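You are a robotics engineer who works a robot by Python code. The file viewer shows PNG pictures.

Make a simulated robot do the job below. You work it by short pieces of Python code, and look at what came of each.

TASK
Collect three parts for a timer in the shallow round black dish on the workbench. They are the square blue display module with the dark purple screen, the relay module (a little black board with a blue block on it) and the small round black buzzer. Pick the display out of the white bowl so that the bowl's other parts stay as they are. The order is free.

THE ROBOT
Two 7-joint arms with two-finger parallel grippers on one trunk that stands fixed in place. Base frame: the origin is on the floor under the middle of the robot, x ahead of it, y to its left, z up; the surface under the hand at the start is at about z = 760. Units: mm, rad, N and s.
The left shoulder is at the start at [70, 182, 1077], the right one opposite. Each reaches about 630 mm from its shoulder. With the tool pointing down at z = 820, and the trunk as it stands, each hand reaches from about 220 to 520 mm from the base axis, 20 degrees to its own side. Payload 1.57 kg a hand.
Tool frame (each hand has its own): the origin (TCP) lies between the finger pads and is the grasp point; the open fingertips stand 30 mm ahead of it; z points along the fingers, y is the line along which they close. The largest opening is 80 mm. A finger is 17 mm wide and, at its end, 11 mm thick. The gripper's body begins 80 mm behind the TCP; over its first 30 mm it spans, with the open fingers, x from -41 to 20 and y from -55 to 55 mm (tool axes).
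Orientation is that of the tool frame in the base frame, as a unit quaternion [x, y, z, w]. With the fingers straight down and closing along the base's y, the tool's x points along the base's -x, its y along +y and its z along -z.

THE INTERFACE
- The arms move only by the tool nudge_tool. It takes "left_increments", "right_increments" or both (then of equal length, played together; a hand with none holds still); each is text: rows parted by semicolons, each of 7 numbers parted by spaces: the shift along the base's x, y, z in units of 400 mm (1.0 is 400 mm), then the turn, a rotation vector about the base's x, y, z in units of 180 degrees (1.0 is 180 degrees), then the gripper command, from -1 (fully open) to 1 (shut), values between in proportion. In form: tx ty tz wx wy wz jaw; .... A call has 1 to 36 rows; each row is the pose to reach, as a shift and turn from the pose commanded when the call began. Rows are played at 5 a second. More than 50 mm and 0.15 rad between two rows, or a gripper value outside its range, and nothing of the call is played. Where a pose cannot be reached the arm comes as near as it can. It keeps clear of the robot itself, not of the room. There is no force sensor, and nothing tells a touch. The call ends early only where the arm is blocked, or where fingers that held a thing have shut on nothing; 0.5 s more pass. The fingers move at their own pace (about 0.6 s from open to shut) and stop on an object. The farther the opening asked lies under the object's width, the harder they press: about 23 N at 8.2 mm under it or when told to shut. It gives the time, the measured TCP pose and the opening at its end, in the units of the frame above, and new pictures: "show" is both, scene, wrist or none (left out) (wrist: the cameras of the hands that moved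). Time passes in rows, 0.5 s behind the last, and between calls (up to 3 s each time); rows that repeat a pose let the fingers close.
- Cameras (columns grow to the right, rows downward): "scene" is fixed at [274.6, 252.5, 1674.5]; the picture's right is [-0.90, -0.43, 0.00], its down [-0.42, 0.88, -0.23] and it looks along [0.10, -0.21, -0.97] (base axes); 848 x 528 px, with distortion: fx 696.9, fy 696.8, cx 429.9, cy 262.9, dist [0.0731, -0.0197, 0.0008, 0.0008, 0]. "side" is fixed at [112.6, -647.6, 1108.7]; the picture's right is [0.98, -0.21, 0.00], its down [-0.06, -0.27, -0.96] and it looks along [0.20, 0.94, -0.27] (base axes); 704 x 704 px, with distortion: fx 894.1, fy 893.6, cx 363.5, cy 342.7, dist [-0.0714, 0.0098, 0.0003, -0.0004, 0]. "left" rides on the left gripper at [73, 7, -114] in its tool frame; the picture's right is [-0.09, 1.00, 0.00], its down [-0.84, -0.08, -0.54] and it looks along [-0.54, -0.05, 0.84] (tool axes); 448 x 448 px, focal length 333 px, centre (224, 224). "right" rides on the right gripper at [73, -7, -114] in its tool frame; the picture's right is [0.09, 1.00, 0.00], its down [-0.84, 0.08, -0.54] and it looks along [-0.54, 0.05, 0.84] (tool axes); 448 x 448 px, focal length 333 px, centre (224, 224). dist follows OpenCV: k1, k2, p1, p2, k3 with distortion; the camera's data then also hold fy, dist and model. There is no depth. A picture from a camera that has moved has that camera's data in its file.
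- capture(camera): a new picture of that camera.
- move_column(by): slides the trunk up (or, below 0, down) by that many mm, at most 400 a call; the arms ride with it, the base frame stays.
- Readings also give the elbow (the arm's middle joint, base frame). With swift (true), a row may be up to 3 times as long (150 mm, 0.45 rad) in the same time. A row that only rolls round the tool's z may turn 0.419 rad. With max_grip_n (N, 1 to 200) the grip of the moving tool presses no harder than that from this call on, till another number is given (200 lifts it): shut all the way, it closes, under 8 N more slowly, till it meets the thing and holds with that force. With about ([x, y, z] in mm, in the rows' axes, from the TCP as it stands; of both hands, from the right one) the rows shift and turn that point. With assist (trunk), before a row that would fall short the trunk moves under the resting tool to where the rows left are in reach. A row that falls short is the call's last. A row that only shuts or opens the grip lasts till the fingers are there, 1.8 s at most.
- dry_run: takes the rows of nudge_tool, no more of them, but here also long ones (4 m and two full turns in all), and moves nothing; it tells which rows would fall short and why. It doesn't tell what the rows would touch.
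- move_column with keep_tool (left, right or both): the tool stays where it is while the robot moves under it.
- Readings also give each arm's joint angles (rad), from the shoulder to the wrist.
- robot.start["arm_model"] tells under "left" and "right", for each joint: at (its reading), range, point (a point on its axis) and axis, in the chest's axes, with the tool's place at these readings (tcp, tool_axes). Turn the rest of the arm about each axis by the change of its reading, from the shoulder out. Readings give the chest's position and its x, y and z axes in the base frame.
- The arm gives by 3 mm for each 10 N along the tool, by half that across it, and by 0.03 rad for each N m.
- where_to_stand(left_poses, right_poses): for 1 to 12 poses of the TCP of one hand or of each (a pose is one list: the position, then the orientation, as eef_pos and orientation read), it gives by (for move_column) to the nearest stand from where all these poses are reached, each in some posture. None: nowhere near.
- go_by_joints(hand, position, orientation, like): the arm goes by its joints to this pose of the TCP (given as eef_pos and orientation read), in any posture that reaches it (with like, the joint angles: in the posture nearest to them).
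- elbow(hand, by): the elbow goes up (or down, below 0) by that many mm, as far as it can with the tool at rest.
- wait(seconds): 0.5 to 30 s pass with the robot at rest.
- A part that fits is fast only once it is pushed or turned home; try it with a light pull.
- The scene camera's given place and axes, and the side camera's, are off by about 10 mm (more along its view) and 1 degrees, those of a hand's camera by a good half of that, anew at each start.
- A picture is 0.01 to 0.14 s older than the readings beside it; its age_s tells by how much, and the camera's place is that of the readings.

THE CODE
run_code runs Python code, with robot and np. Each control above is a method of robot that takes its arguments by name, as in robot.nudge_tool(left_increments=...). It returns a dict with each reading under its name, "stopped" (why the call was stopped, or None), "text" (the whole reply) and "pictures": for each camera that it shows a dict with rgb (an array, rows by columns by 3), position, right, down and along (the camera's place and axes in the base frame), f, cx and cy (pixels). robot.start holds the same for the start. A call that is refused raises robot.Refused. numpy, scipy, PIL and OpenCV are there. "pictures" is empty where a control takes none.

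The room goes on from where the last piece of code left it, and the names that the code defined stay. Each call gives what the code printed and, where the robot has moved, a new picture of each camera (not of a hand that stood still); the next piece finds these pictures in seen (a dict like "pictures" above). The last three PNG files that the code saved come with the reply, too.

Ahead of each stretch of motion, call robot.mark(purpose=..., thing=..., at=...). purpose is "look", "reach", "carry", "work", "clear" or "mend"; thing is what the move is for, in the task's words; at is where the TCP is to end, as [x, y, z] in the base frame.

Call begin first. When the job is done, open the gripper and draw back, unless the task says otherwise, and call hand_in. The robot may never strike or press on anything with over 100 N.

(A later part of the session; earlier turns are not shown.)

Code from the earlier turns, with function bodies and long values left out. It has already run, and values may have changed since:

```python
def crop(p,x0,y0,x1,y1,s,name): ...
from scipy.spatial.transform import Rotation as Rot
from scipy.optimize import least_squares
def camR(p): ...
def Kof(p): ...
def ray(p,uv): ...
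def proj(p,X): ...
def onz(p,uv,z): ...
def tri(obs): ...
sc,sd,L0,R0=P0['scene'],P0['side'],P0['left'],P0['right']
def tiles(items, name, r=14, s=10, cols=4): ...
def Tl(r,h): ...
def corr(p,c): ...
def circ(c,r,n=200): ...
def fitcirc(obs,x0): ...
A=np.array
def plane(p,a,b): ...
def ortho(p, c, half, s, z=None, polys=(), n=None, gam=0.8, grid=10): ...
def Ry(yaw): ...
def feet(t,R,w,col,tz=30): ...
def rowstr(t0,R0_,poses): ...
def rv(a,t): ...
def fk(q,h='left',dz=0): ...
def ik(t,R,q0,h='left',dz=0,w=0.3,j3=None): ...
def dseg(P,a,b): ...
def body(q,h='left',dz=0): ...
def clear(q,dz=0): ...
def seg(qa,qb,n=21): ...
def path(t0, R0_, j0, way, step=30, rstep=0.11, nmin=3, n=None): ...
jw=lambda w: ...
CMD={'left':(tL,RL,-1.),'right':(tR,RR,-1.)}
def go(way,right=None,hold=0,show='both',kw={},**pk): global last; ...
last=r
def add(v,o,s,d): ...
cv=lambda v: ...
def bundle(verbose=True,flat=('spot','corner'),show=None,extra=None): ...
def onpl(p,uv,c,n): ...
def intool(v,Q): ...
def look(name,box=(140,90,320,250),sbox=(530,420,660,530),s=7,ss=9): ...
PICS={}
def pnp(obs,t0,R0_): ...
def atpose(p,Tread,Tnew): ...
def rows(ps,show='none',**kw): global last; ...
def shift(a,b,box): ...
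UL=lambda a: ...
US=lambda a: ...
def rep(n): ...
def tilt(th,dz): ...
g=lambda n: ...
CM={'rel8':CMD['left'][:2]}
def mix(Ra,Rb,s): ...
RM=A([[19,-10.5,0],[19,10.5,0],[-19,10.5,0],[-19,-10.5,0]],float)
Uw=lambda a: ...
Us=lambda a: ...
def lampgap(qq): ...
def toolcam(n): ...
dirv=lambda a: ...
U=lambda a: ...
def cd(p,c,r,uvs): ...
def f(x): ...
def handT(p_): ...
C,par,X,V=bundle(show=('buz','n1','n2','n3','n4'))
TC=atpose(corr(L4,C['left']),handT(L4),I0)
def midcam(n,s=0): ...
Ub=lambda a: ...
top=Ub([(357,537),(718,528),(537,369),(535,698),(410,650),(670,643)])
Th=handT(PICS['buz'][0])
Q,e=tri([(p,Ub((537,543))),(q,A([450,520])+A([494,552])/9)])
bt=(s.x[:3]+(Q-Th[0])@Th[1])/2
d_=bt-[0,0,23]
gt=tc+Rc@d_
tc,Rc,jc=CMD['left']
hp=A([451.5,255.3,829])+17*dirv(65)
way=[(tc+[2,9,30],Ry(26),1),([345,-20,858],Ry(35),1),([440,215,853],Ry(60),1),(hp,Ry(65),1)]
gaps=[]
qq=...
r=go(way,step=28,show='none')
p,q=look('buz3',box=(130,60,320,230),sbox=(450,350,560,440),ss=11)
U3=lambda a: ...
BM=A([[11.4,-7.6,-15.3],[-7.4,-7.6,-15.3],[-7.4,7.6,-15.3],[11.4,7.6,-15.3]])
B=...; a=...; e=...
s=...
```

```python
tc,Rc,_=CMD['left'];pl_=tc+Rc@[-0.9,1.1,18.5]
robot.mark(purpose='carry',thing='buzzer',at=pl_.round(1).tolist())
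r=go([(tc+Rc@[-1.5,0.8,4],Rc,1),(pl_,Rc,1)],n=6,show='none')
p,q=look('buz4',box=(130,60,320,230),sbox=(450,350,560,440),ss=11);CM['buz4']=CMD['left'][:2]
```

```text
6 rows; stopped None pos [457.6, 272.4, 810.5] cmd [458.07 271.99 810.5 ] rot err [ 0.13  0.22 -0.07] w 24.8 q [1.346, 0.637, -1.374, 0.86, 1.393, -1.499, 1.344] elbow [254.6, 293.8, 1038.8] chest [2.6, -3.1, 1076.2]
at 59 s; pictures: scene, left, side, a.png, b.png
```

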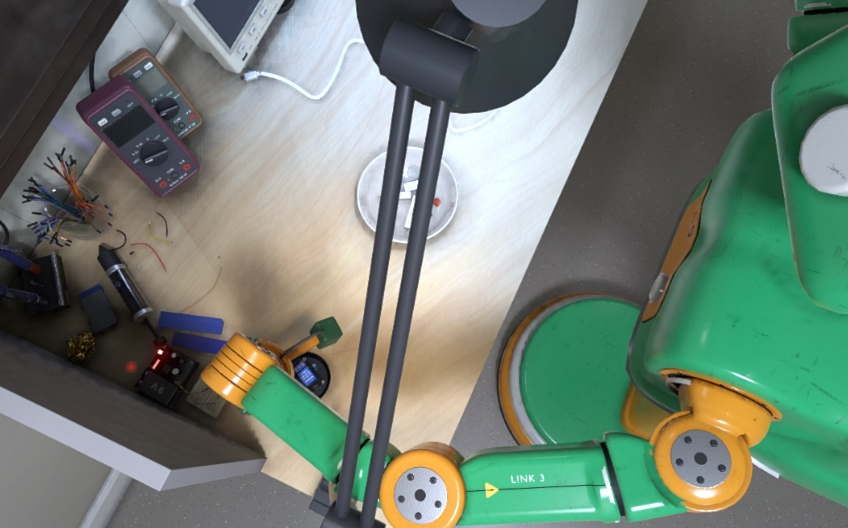

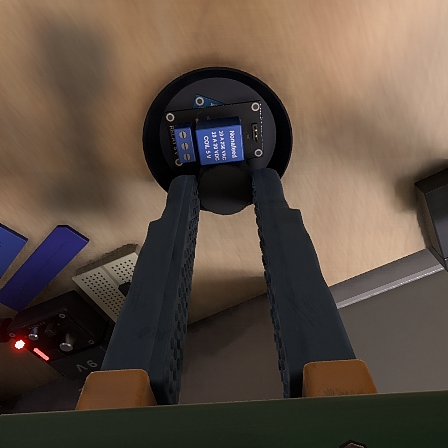

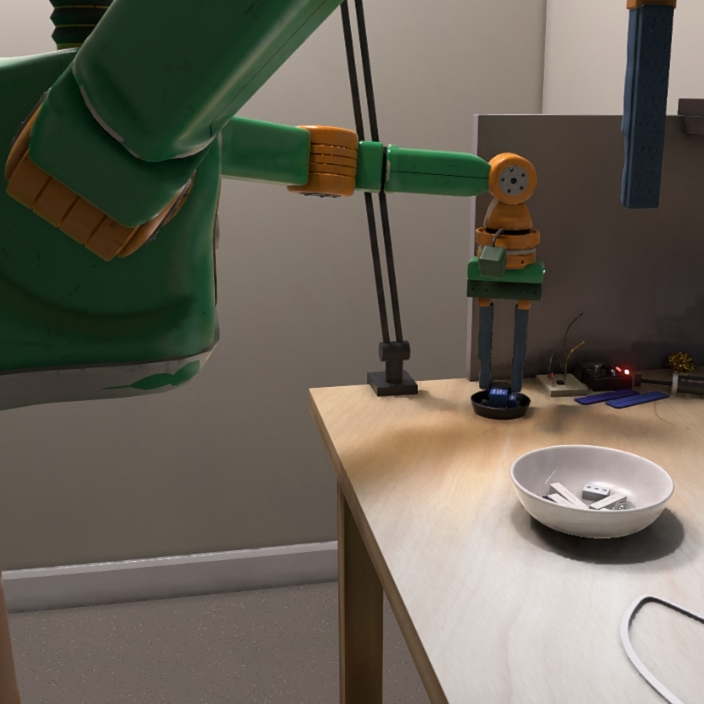

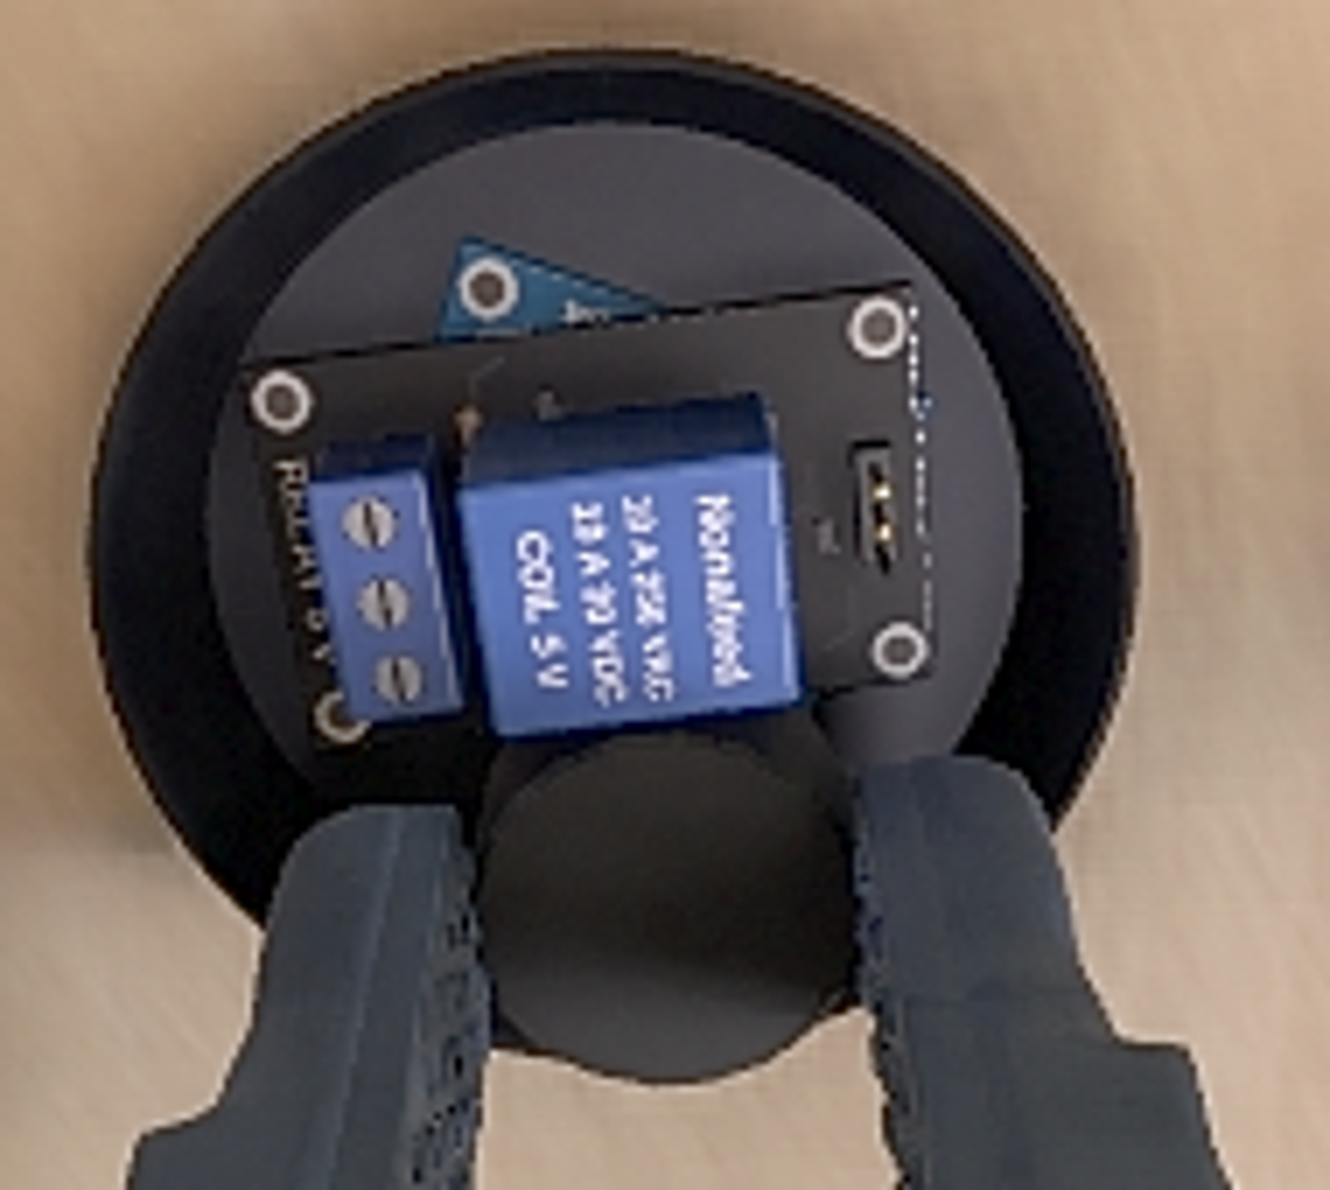

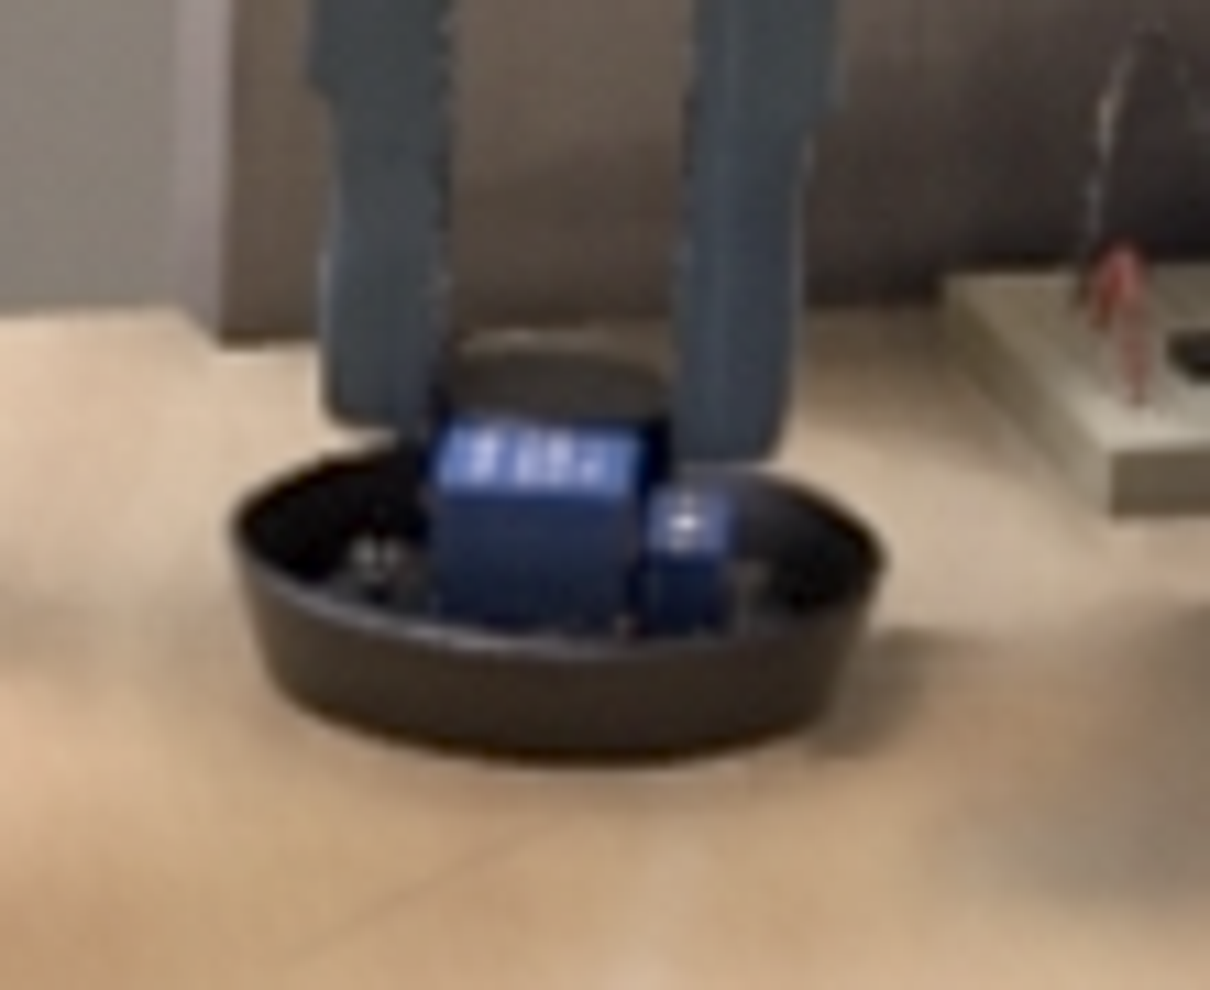

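```python
a,B,e=pnp([(TC,np.r_[RM,BM],U3([(878,326),(898,651),(341,714),(282,401),(783,450),(460,487),(497,741),(806,704)]))],A([20,0,42.]),Ry(65).T@Ry(-25));print('relay',a,np.degrees(Rot.from_matrix(B@(Ry(65).T@Ry(-25)).T).as_rotvec()),e)
print('block top',a+BM@B.T,'block foot',a+A([[2,7.75,0]])@B.T,'board edge',a+A([[0,13,0]])@B.T)
s=least_squares(lambda x:cd(TC,x[:3],33.7,U3([(620,44),(86,560),(1141,540),(262,953),(1057,861),(510,1051),(850,1010),(250,178),(980,182)]))+cd(TC,x[:3]+[0,0,10.45],27.88,U3([(620,121),(207,520),(1024,520),(340,229),(880,214),(965,734),(300,775)])),[17,0,38.]);print('rim',s.x,s.fun.round(1))
```

```text
relay [21.79 -2.37 40.75] [ 2.06 -2.45 -0.89] [ 0.4  0.2  0.2 -0.1 -0.2  0.3 -0.3 -0.1  0.   0.2  0.   0.4  0.2 -0.5 -0.3 -0.4]
block top [[30.21  9.44 26.21]
 [29.93 -9.34 25.53]
 [14.75 -9.1  24.88]
 [15.02  9.69 25.57]] block foot [[14.08 -0.25 40.49]] board edge [[ 8.8  -2.16 40.2 ]]
rim [17.66 -1.7  35.29] [ 0.1  0.2  0.4 -2.  -1.6  0.8  0.8 -0.3 -0.6  0.   0.4  0.8  0.7 -0.2  0.8  0.5]
at 59 s; pictures: none, as the robot has not moved
```

```python
tc,Rc,_=CMD['left']
robot.mark(purpose='clear',thing='buzzer',at=(tc+[-3,-7,38]).round(1).tolist())
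r=rows([(tc,Rc,jw(36)),(tc+[0,0,4],Rc,jw(40)),(tc+[0,0,14],Rc,jw(52)),(tc+[-1,-3,28],Rc,jw(68)),(tc+[-3,-7,38],Rc,jw(80))])
p,q=look('buz5',box=(130,50,320,220),sbox=(450,350,560,440),ss=11);CM['buz5']=CMD['left'][:2]
```

```text
stopped stopped in row 5 (left hand): the arm was blocked; the commanded pose is now the measured one pos [459.1, 268.6, 826.9] w 80.1
at 61 s; pictures: scene, left, side, a.png, b.png
```

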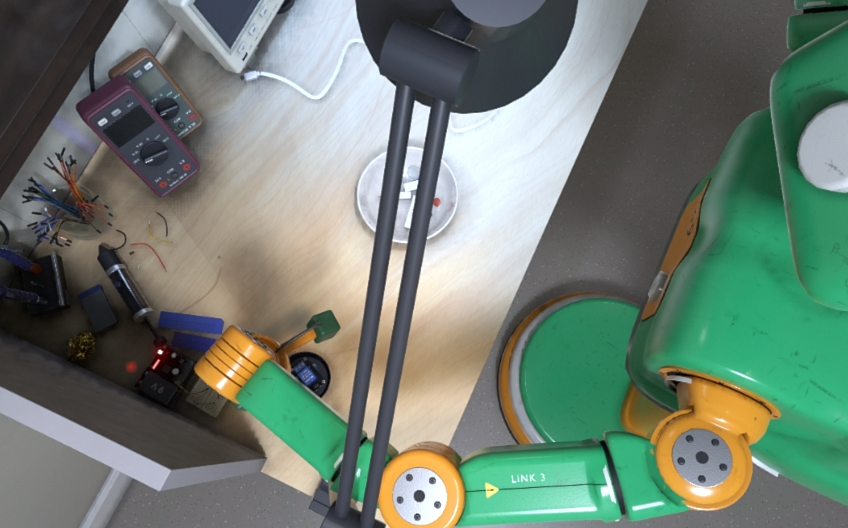

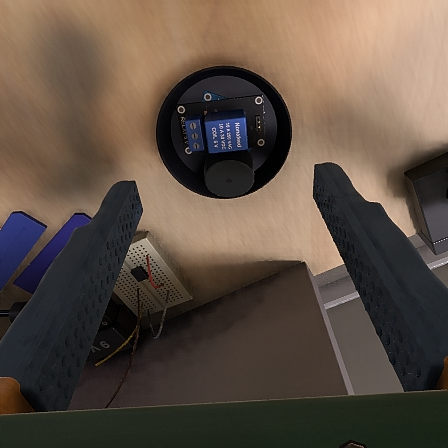

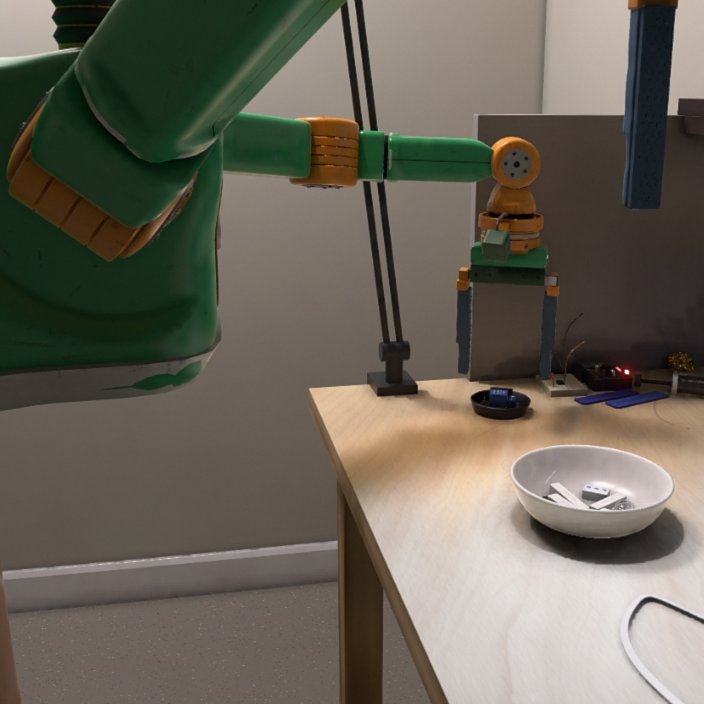

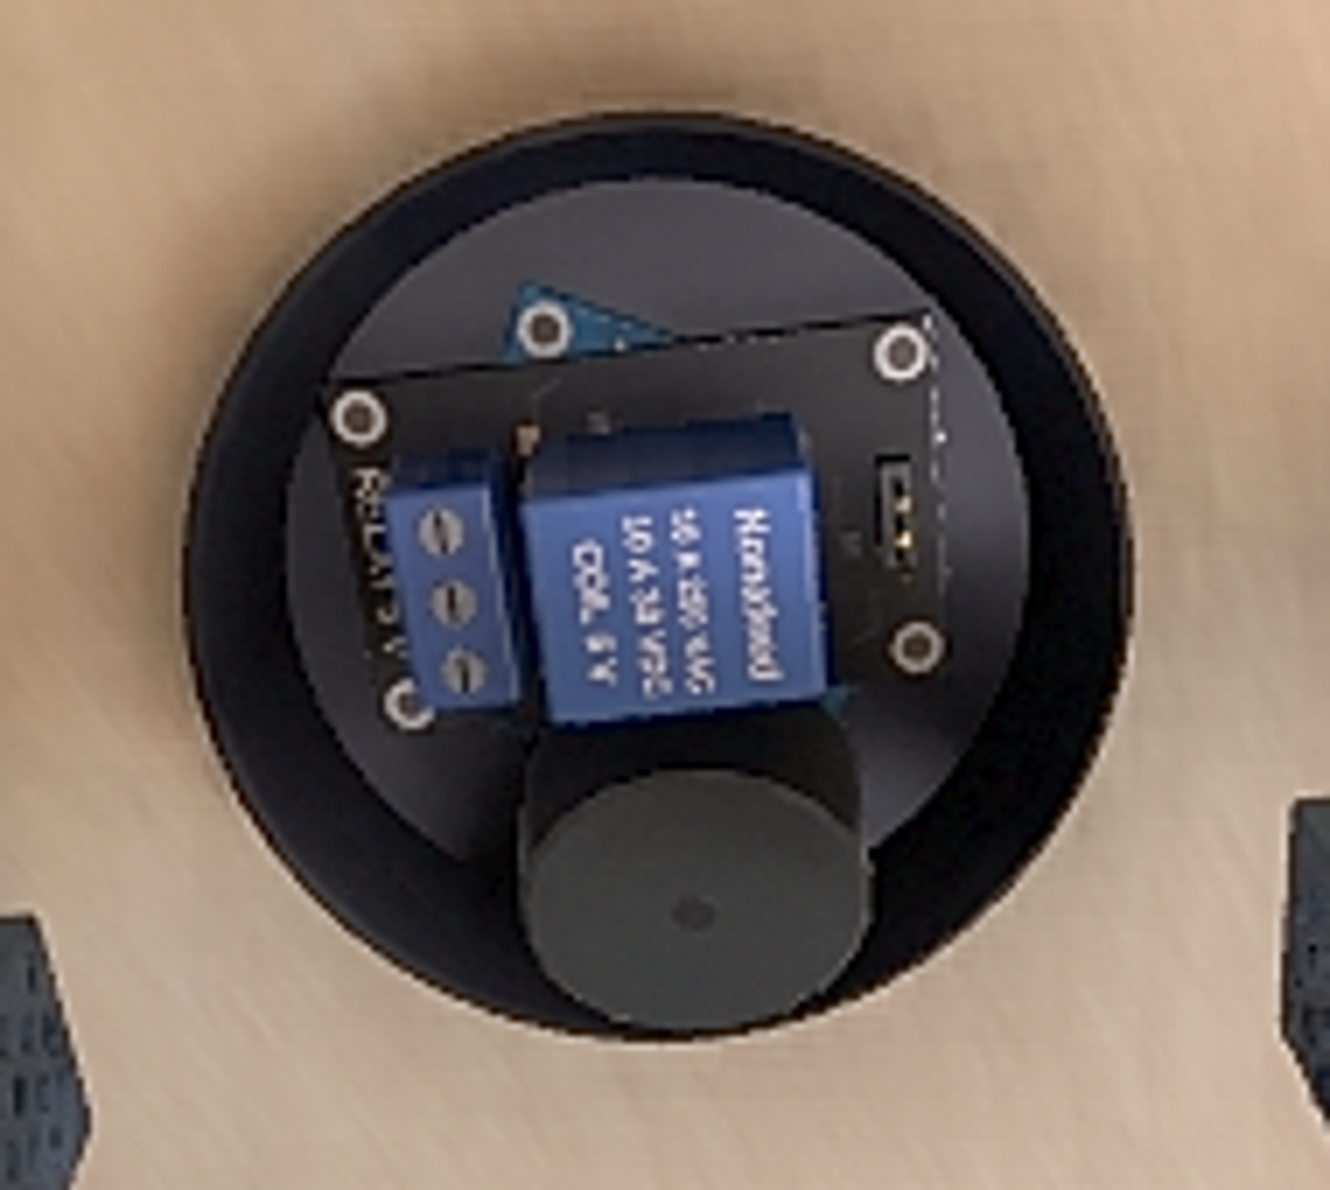

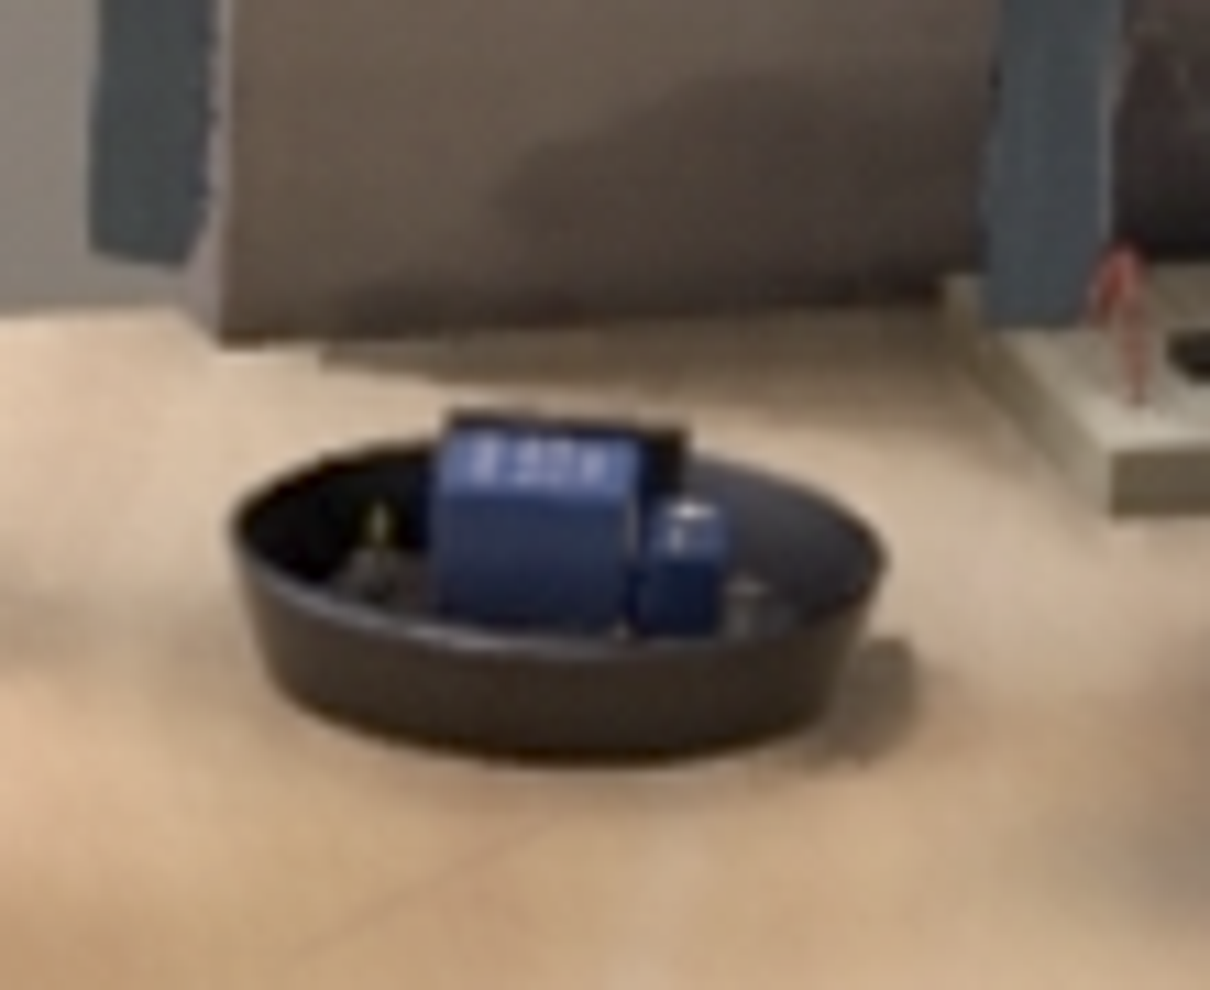

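```python
print(last['text'])
for n in PICS: print(n,'right hand',shift(PICS['grip'][1],PICS[n][1],(615,170,672,215)),'lamp',shift(PICS['grip'][1],PICS[n][1],(366,290,412,365)))
qq=A(last['left_joint angles']);print(lampgap(qq))
for t in([459,262,827],[459,245,829],[455,220,838],[440,170,865],[410,130,900]):
    qq,e=ik(A(t,float),Ry(65),qq,j3=-1.37);print(t,fk(qq)[2][3],round(lampgap(qq)))
scn=robot.capture(camera='scene')['pictures']['scene'];crop(scn,280,400,480,528,6,'a.png');crop(q,280,80,460,230,6,'b.png')
```

```text
time: 60.8
left_eef_pos: [459.1, 268.6, 826.9]
left_orientation: [-0.536, 0.844, 0.002, -0.001]
left_grip_width: 80.1
left_joint angles: [1.395, 0.646, -1.386, 0.887, 1.412, -1.541, 1.361]
left_elbow: [257.1, 297.1, 1044.8]
right_eef_pos: [344.8, -271.2, 1084.0]
right_orientation: [0.0, 1.0, 0.001, 0.0]
right_grip_width: 79.7
right_joint angles: [2.478, 0.848, -1.948, 1.333, -1.075, 2.023, -2.658]
right_elbow: [173.2, -333.7, 1198.5]
left joints allow a turn about the tool's z of: [4.363, -1.571]
trunk travel left (down, up): [-714.0, 226.0]
chest position: [3.3, -3.9, 1076.3]
chest axes: [[1.0, -0.0001, -0.003], [0.0001, 1.0, 0.0034], [0.003, -0.0034, 1.0]]
stopped in row 5 (left hand): the arm was blocked; the commanded pose is now the measured one
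grip right hand [0. 0.] lamp [0. 0.]
lift right hand [ 0.72 -0.67] lamp [ 0.   -0.01]
dish right hand [-0.34 -0.45] lamp [0.01 0.04]
rel right hand [-0.21 -0.48] lamp [0.04 0.06]
rel2 right hand [-0.43 -0.54] lamp [0.02 0.06]
rel3 right hand [-0.17 -0.6 ] lamp [0.01 0.04]
rel4 right hand [ 0.19 -0.43] lamp [0.03 0.05]
rel5 right hand [ 0.06 -0.21] lamp [0.03 0.04]
rel6 right hand [0.19 0.02] lamp [0.01 0.06]
rel7 right hand [ 0.03 -0.35] lamp [0.01 0.06]
rel8 right hand [-0.24 -0.33] lamp [0.03 0.05]
relay right hand [1.14 0.46] lamp [0.03 0.04]
relay2 right hand [ 0.04 -0.15] lamp [0.01 0.07]
relay3 right hand [-0.25 -0.22] lamp [0.08 0.96]
relay4 right hand [2.44 1.49] lamp [0.01 0.01]
relay5 right hand [2.45 1.38] lamp [0.02 0.04]
buz right hand [0.61 0.61] lamp [ -2.  -15.2]
buz2 right hand [0.41 0.48] lamp [-0.03 -0.06]
buz3 right hand [3.07 1.83] lamp [0.01 0.03]
buz4 right hand [0.71 0.78] lamp [0.02 0.05]
buz5 right hand [2.11 1.23] lamp [0.03 0.05]
12.480509999202567
[459, 262, 827] [ 258.3   290.   1045.82] 20
[459, 245, 829] [ 260.47  286.05 1045.75] 24
[455, 220, 838] [ 262.29  283.32 1048.22] 25
[440, 170, 865] [ 267.43  275.3  1058.31] 27
[410, 130, 900] [ 269.65  272.19 1074.9 ] 26
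at 61 s; pictures: a.png, b.png
```

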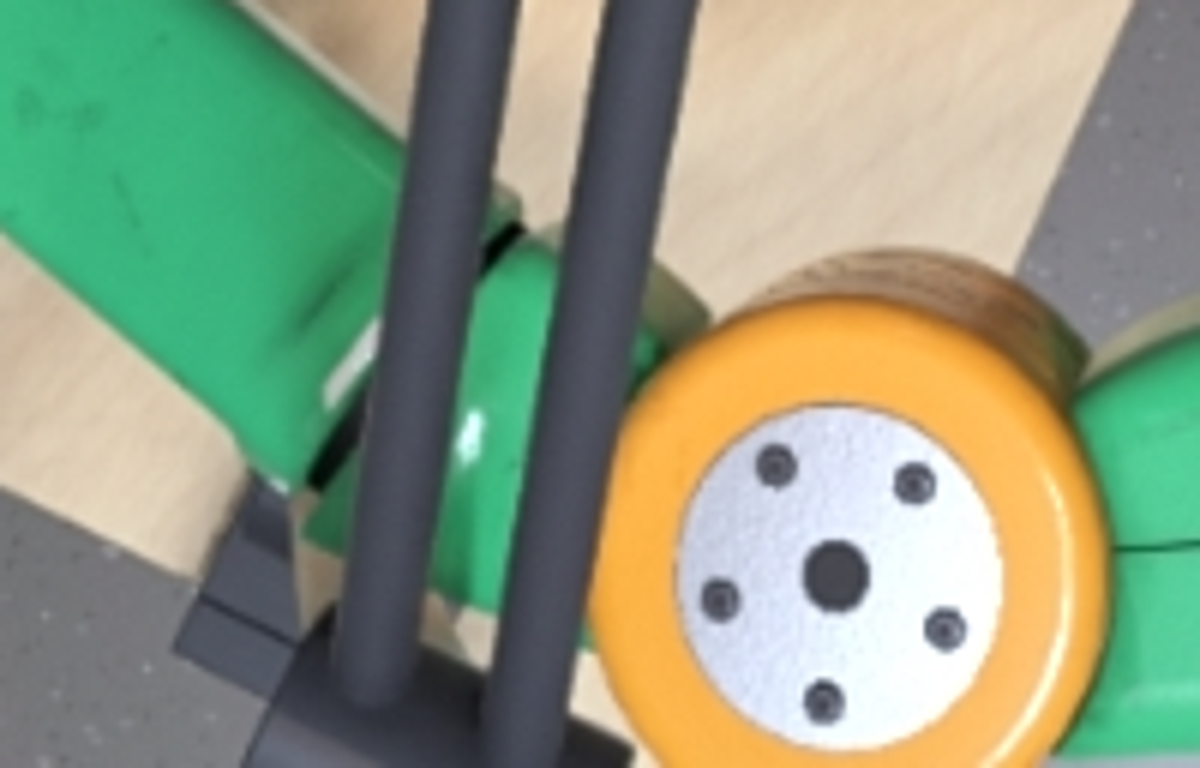

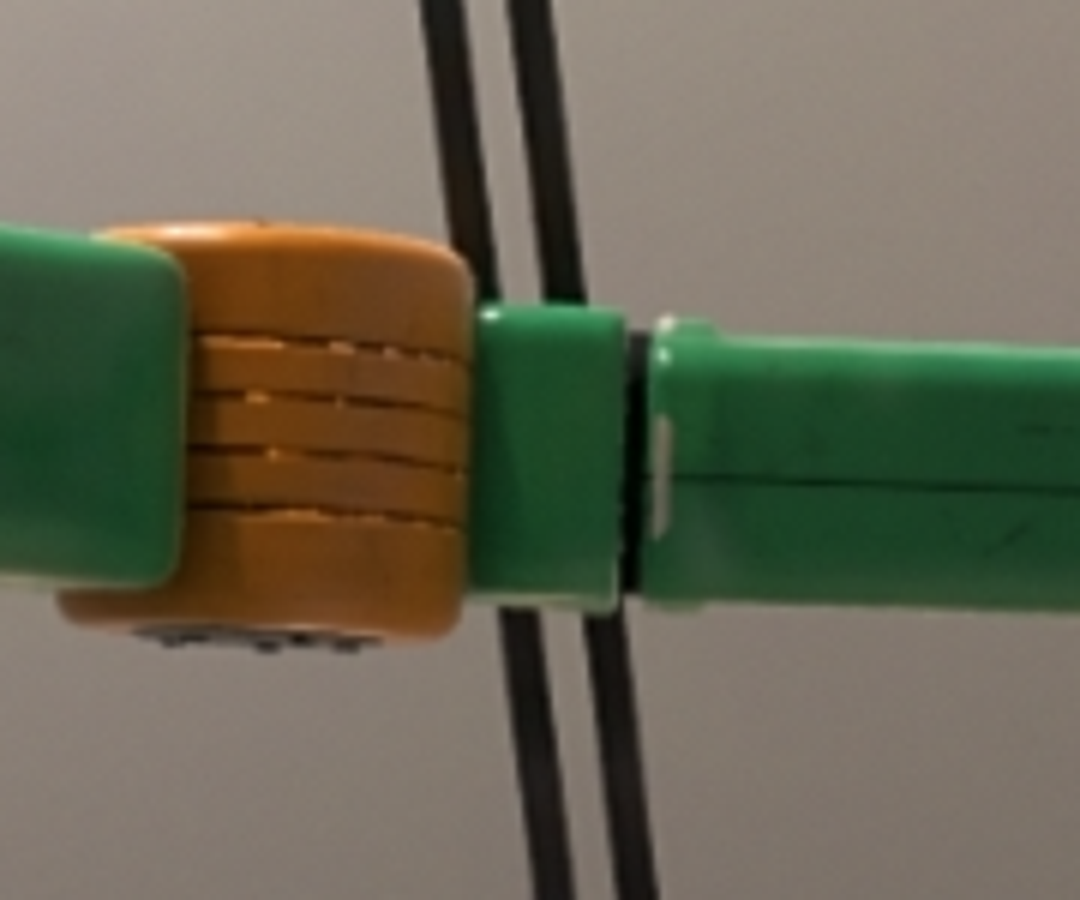

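```python
CMD['left']=(A([459.1,269.,827.]),Ry(65),-1.)
way=[([468,250,830],Ry(63),-1),([473,200,855],Ry(56),-1),([468,130,885],Ry(46),-1)]
qq=A(last['left_joint angles']);gaps=[]
for t,R,_ in path(*CMD['left'],way,step=22):
    qq,e=ik(t,R,qq,j3=-1.38);gaps.append((round(lampgap(qq)),round(qq[3],2)))
print(gaps)
robot.mark(purpose='clear',thing='black dish',at=[468,130,885])
r=go(way,step=22,show='none')
p,q=look('end',box=(0,0,448,448),sbox=(450,350,690,550),s=3,ss=5)
print('right hand',shift(PICS['grip'][1],q,(615,170,672,215)),'lamp',shift(sd,q,(366,290,412,365)),'dish',shift(PICS['buz5'][1],q,(468,385,534,424)))
scn=robot.capture(camera='scene')['pictures']['scene'];crop(dict(rgb=255*(np.asarray(scn['rgb'])/255.)**0.6),265,338,345,418,12,'c.png')
```

```text
[(24, np.float64(0.81)), (29, np.float64(0.77)), (33, np.float64(0.77)), (38, np.float64(0.78)), (43, np.float64(0.8)), (50, np.float64(0.81)), (57, np.float64(0.82)), (64, np.float64(0.82)), (70, np.float64(0.82)), (73, np.float64(0.83))]
10 rows; stopped None pos [468.2, 130.4, 885.5] cmd [468. 130. 885.] rot err [ 0.47  0.07 -0.35] w 80.1 q [1.527, 0.284, -1.347, 0.885, 1.396, -1.712, 1.382] elbow [287.6, 222.6, 1072.2] chest [3.4, -1.8, 1075.7]
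right hand [0.35 0.54] lamp [-0.02 -0.1 ] dish [-0.06  0.12]
at 63 s; pictures: scene, left, side, a.png, b.png, c.png
```

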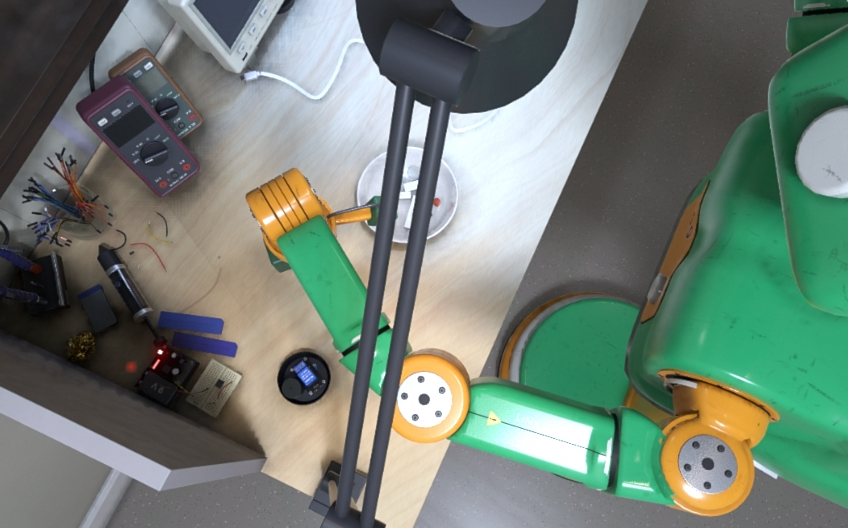

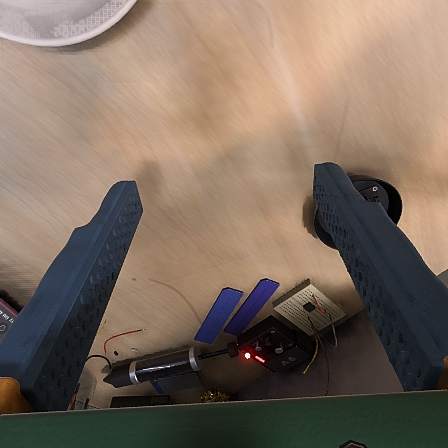

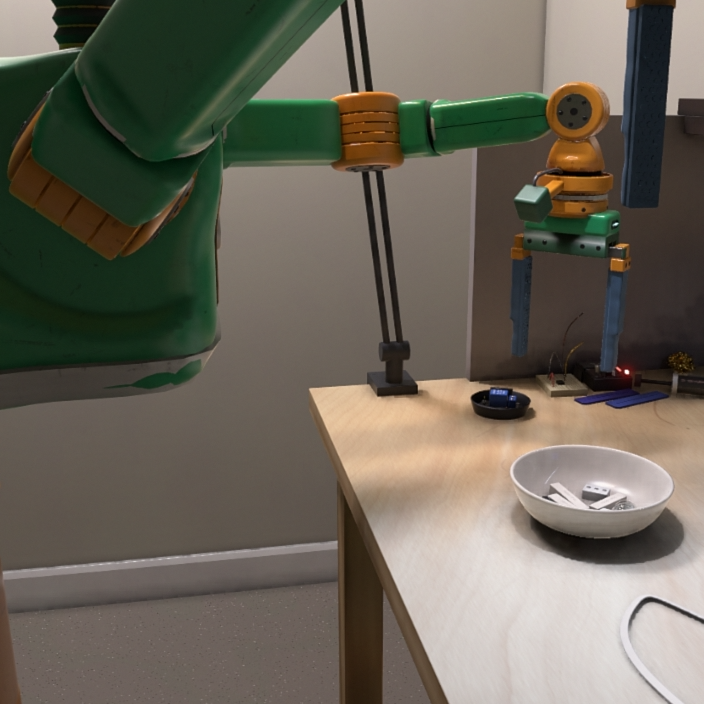

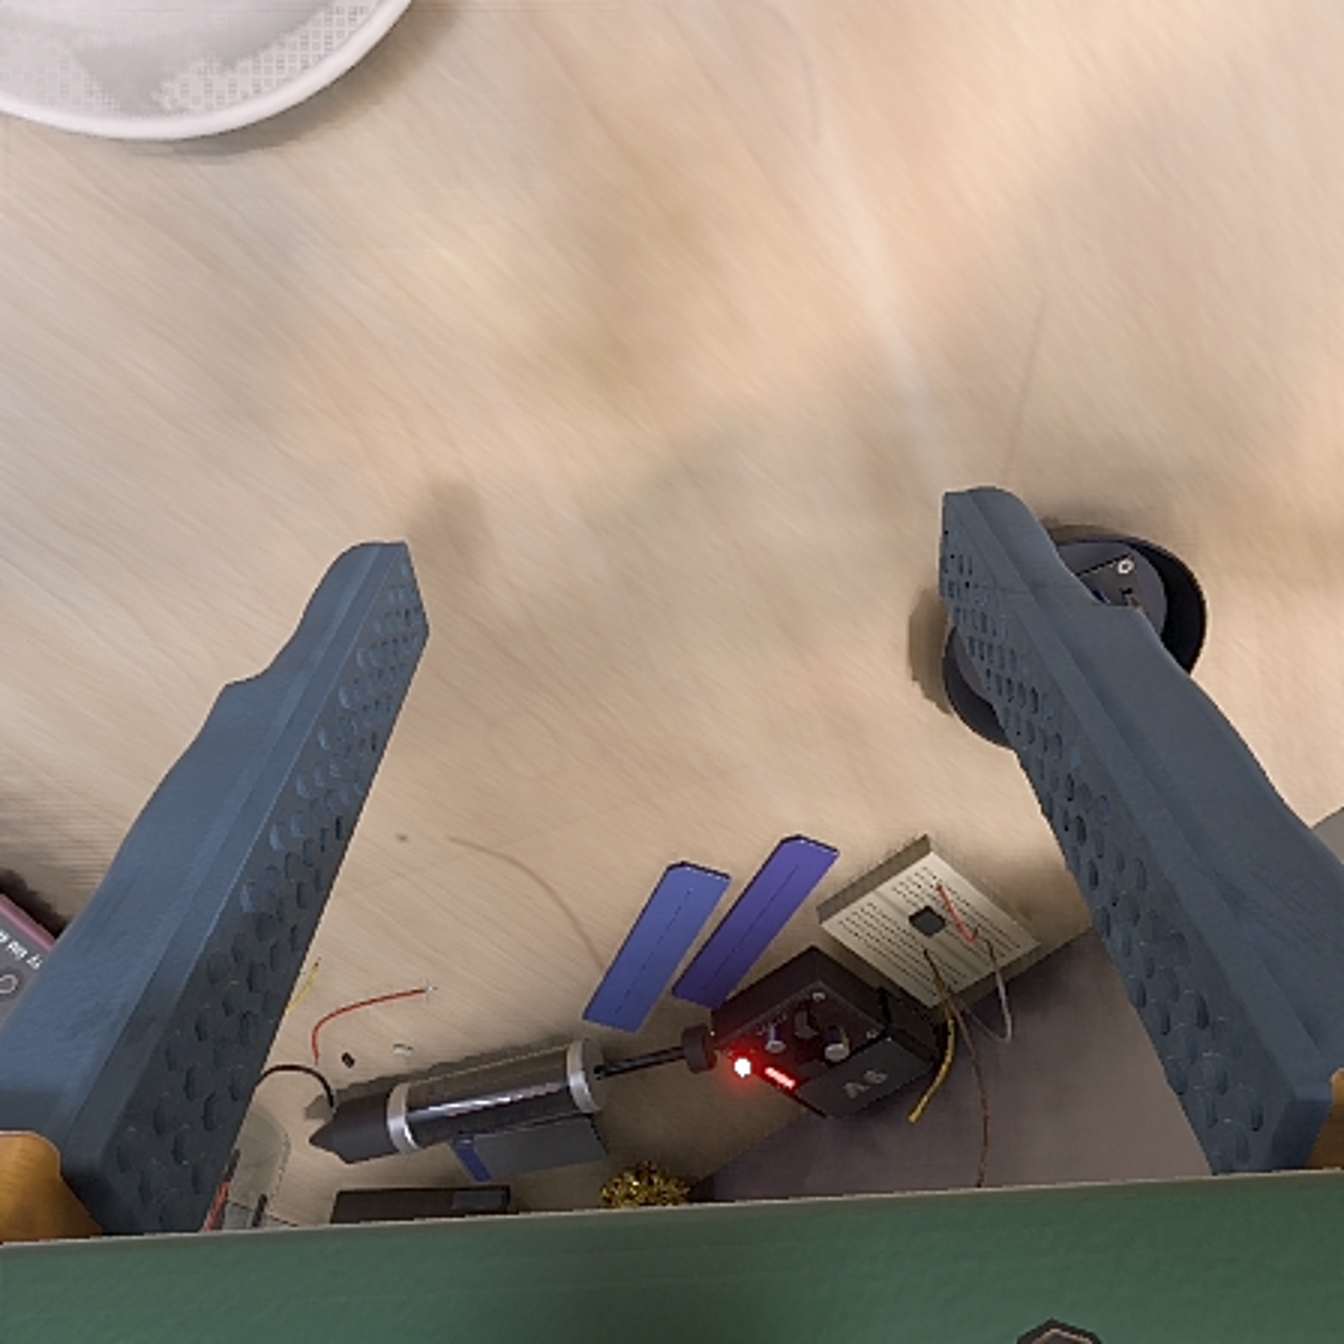

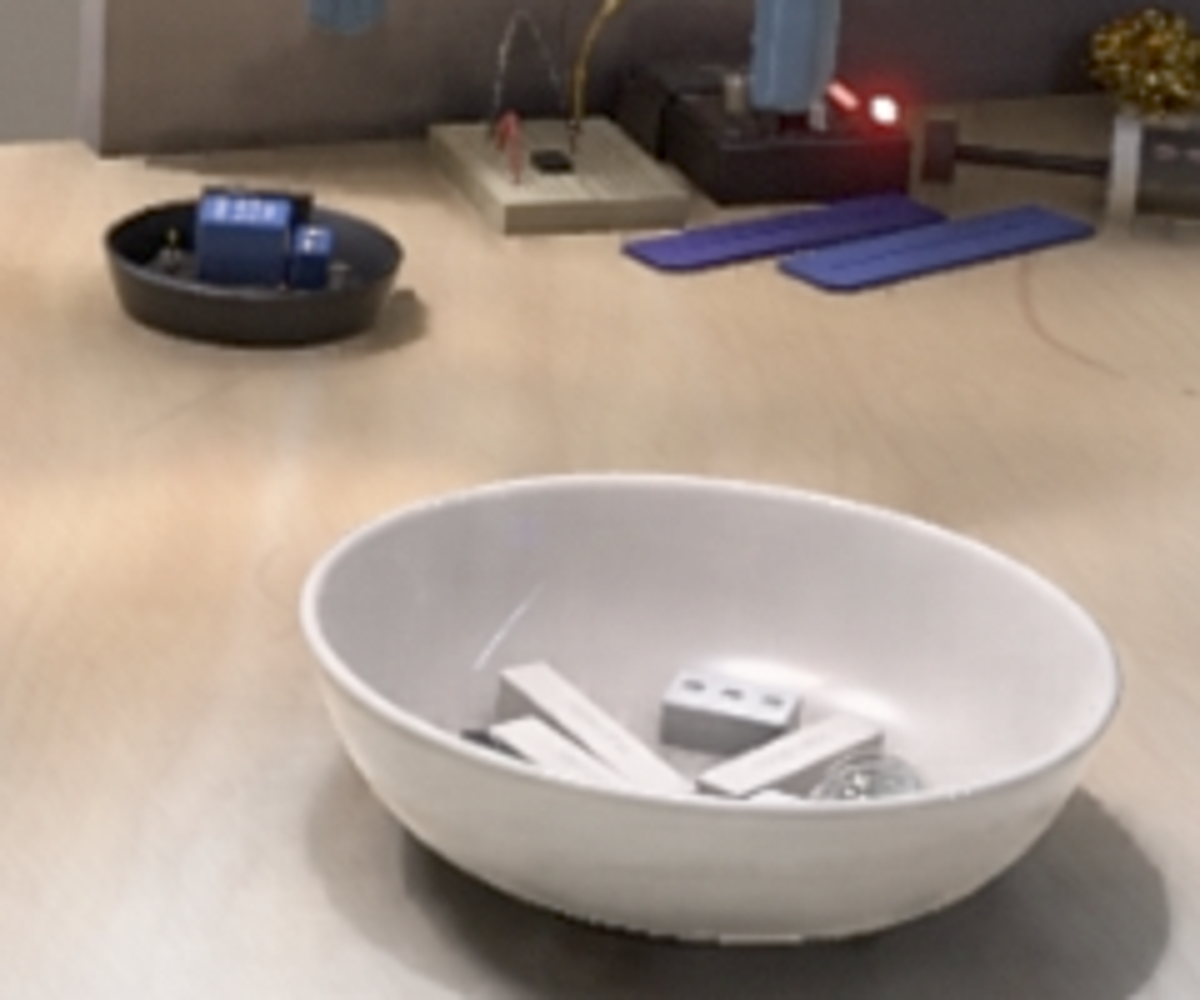

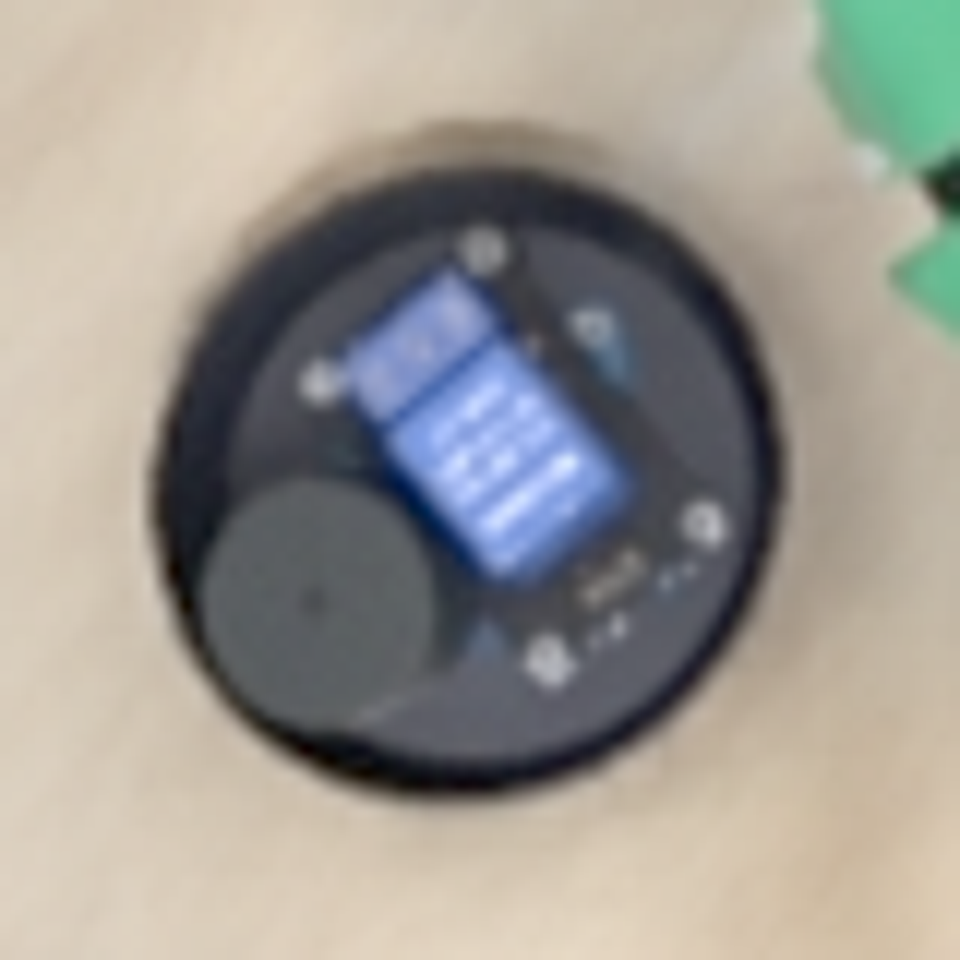

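Request:
hand_in()

```text
Handed in.
```

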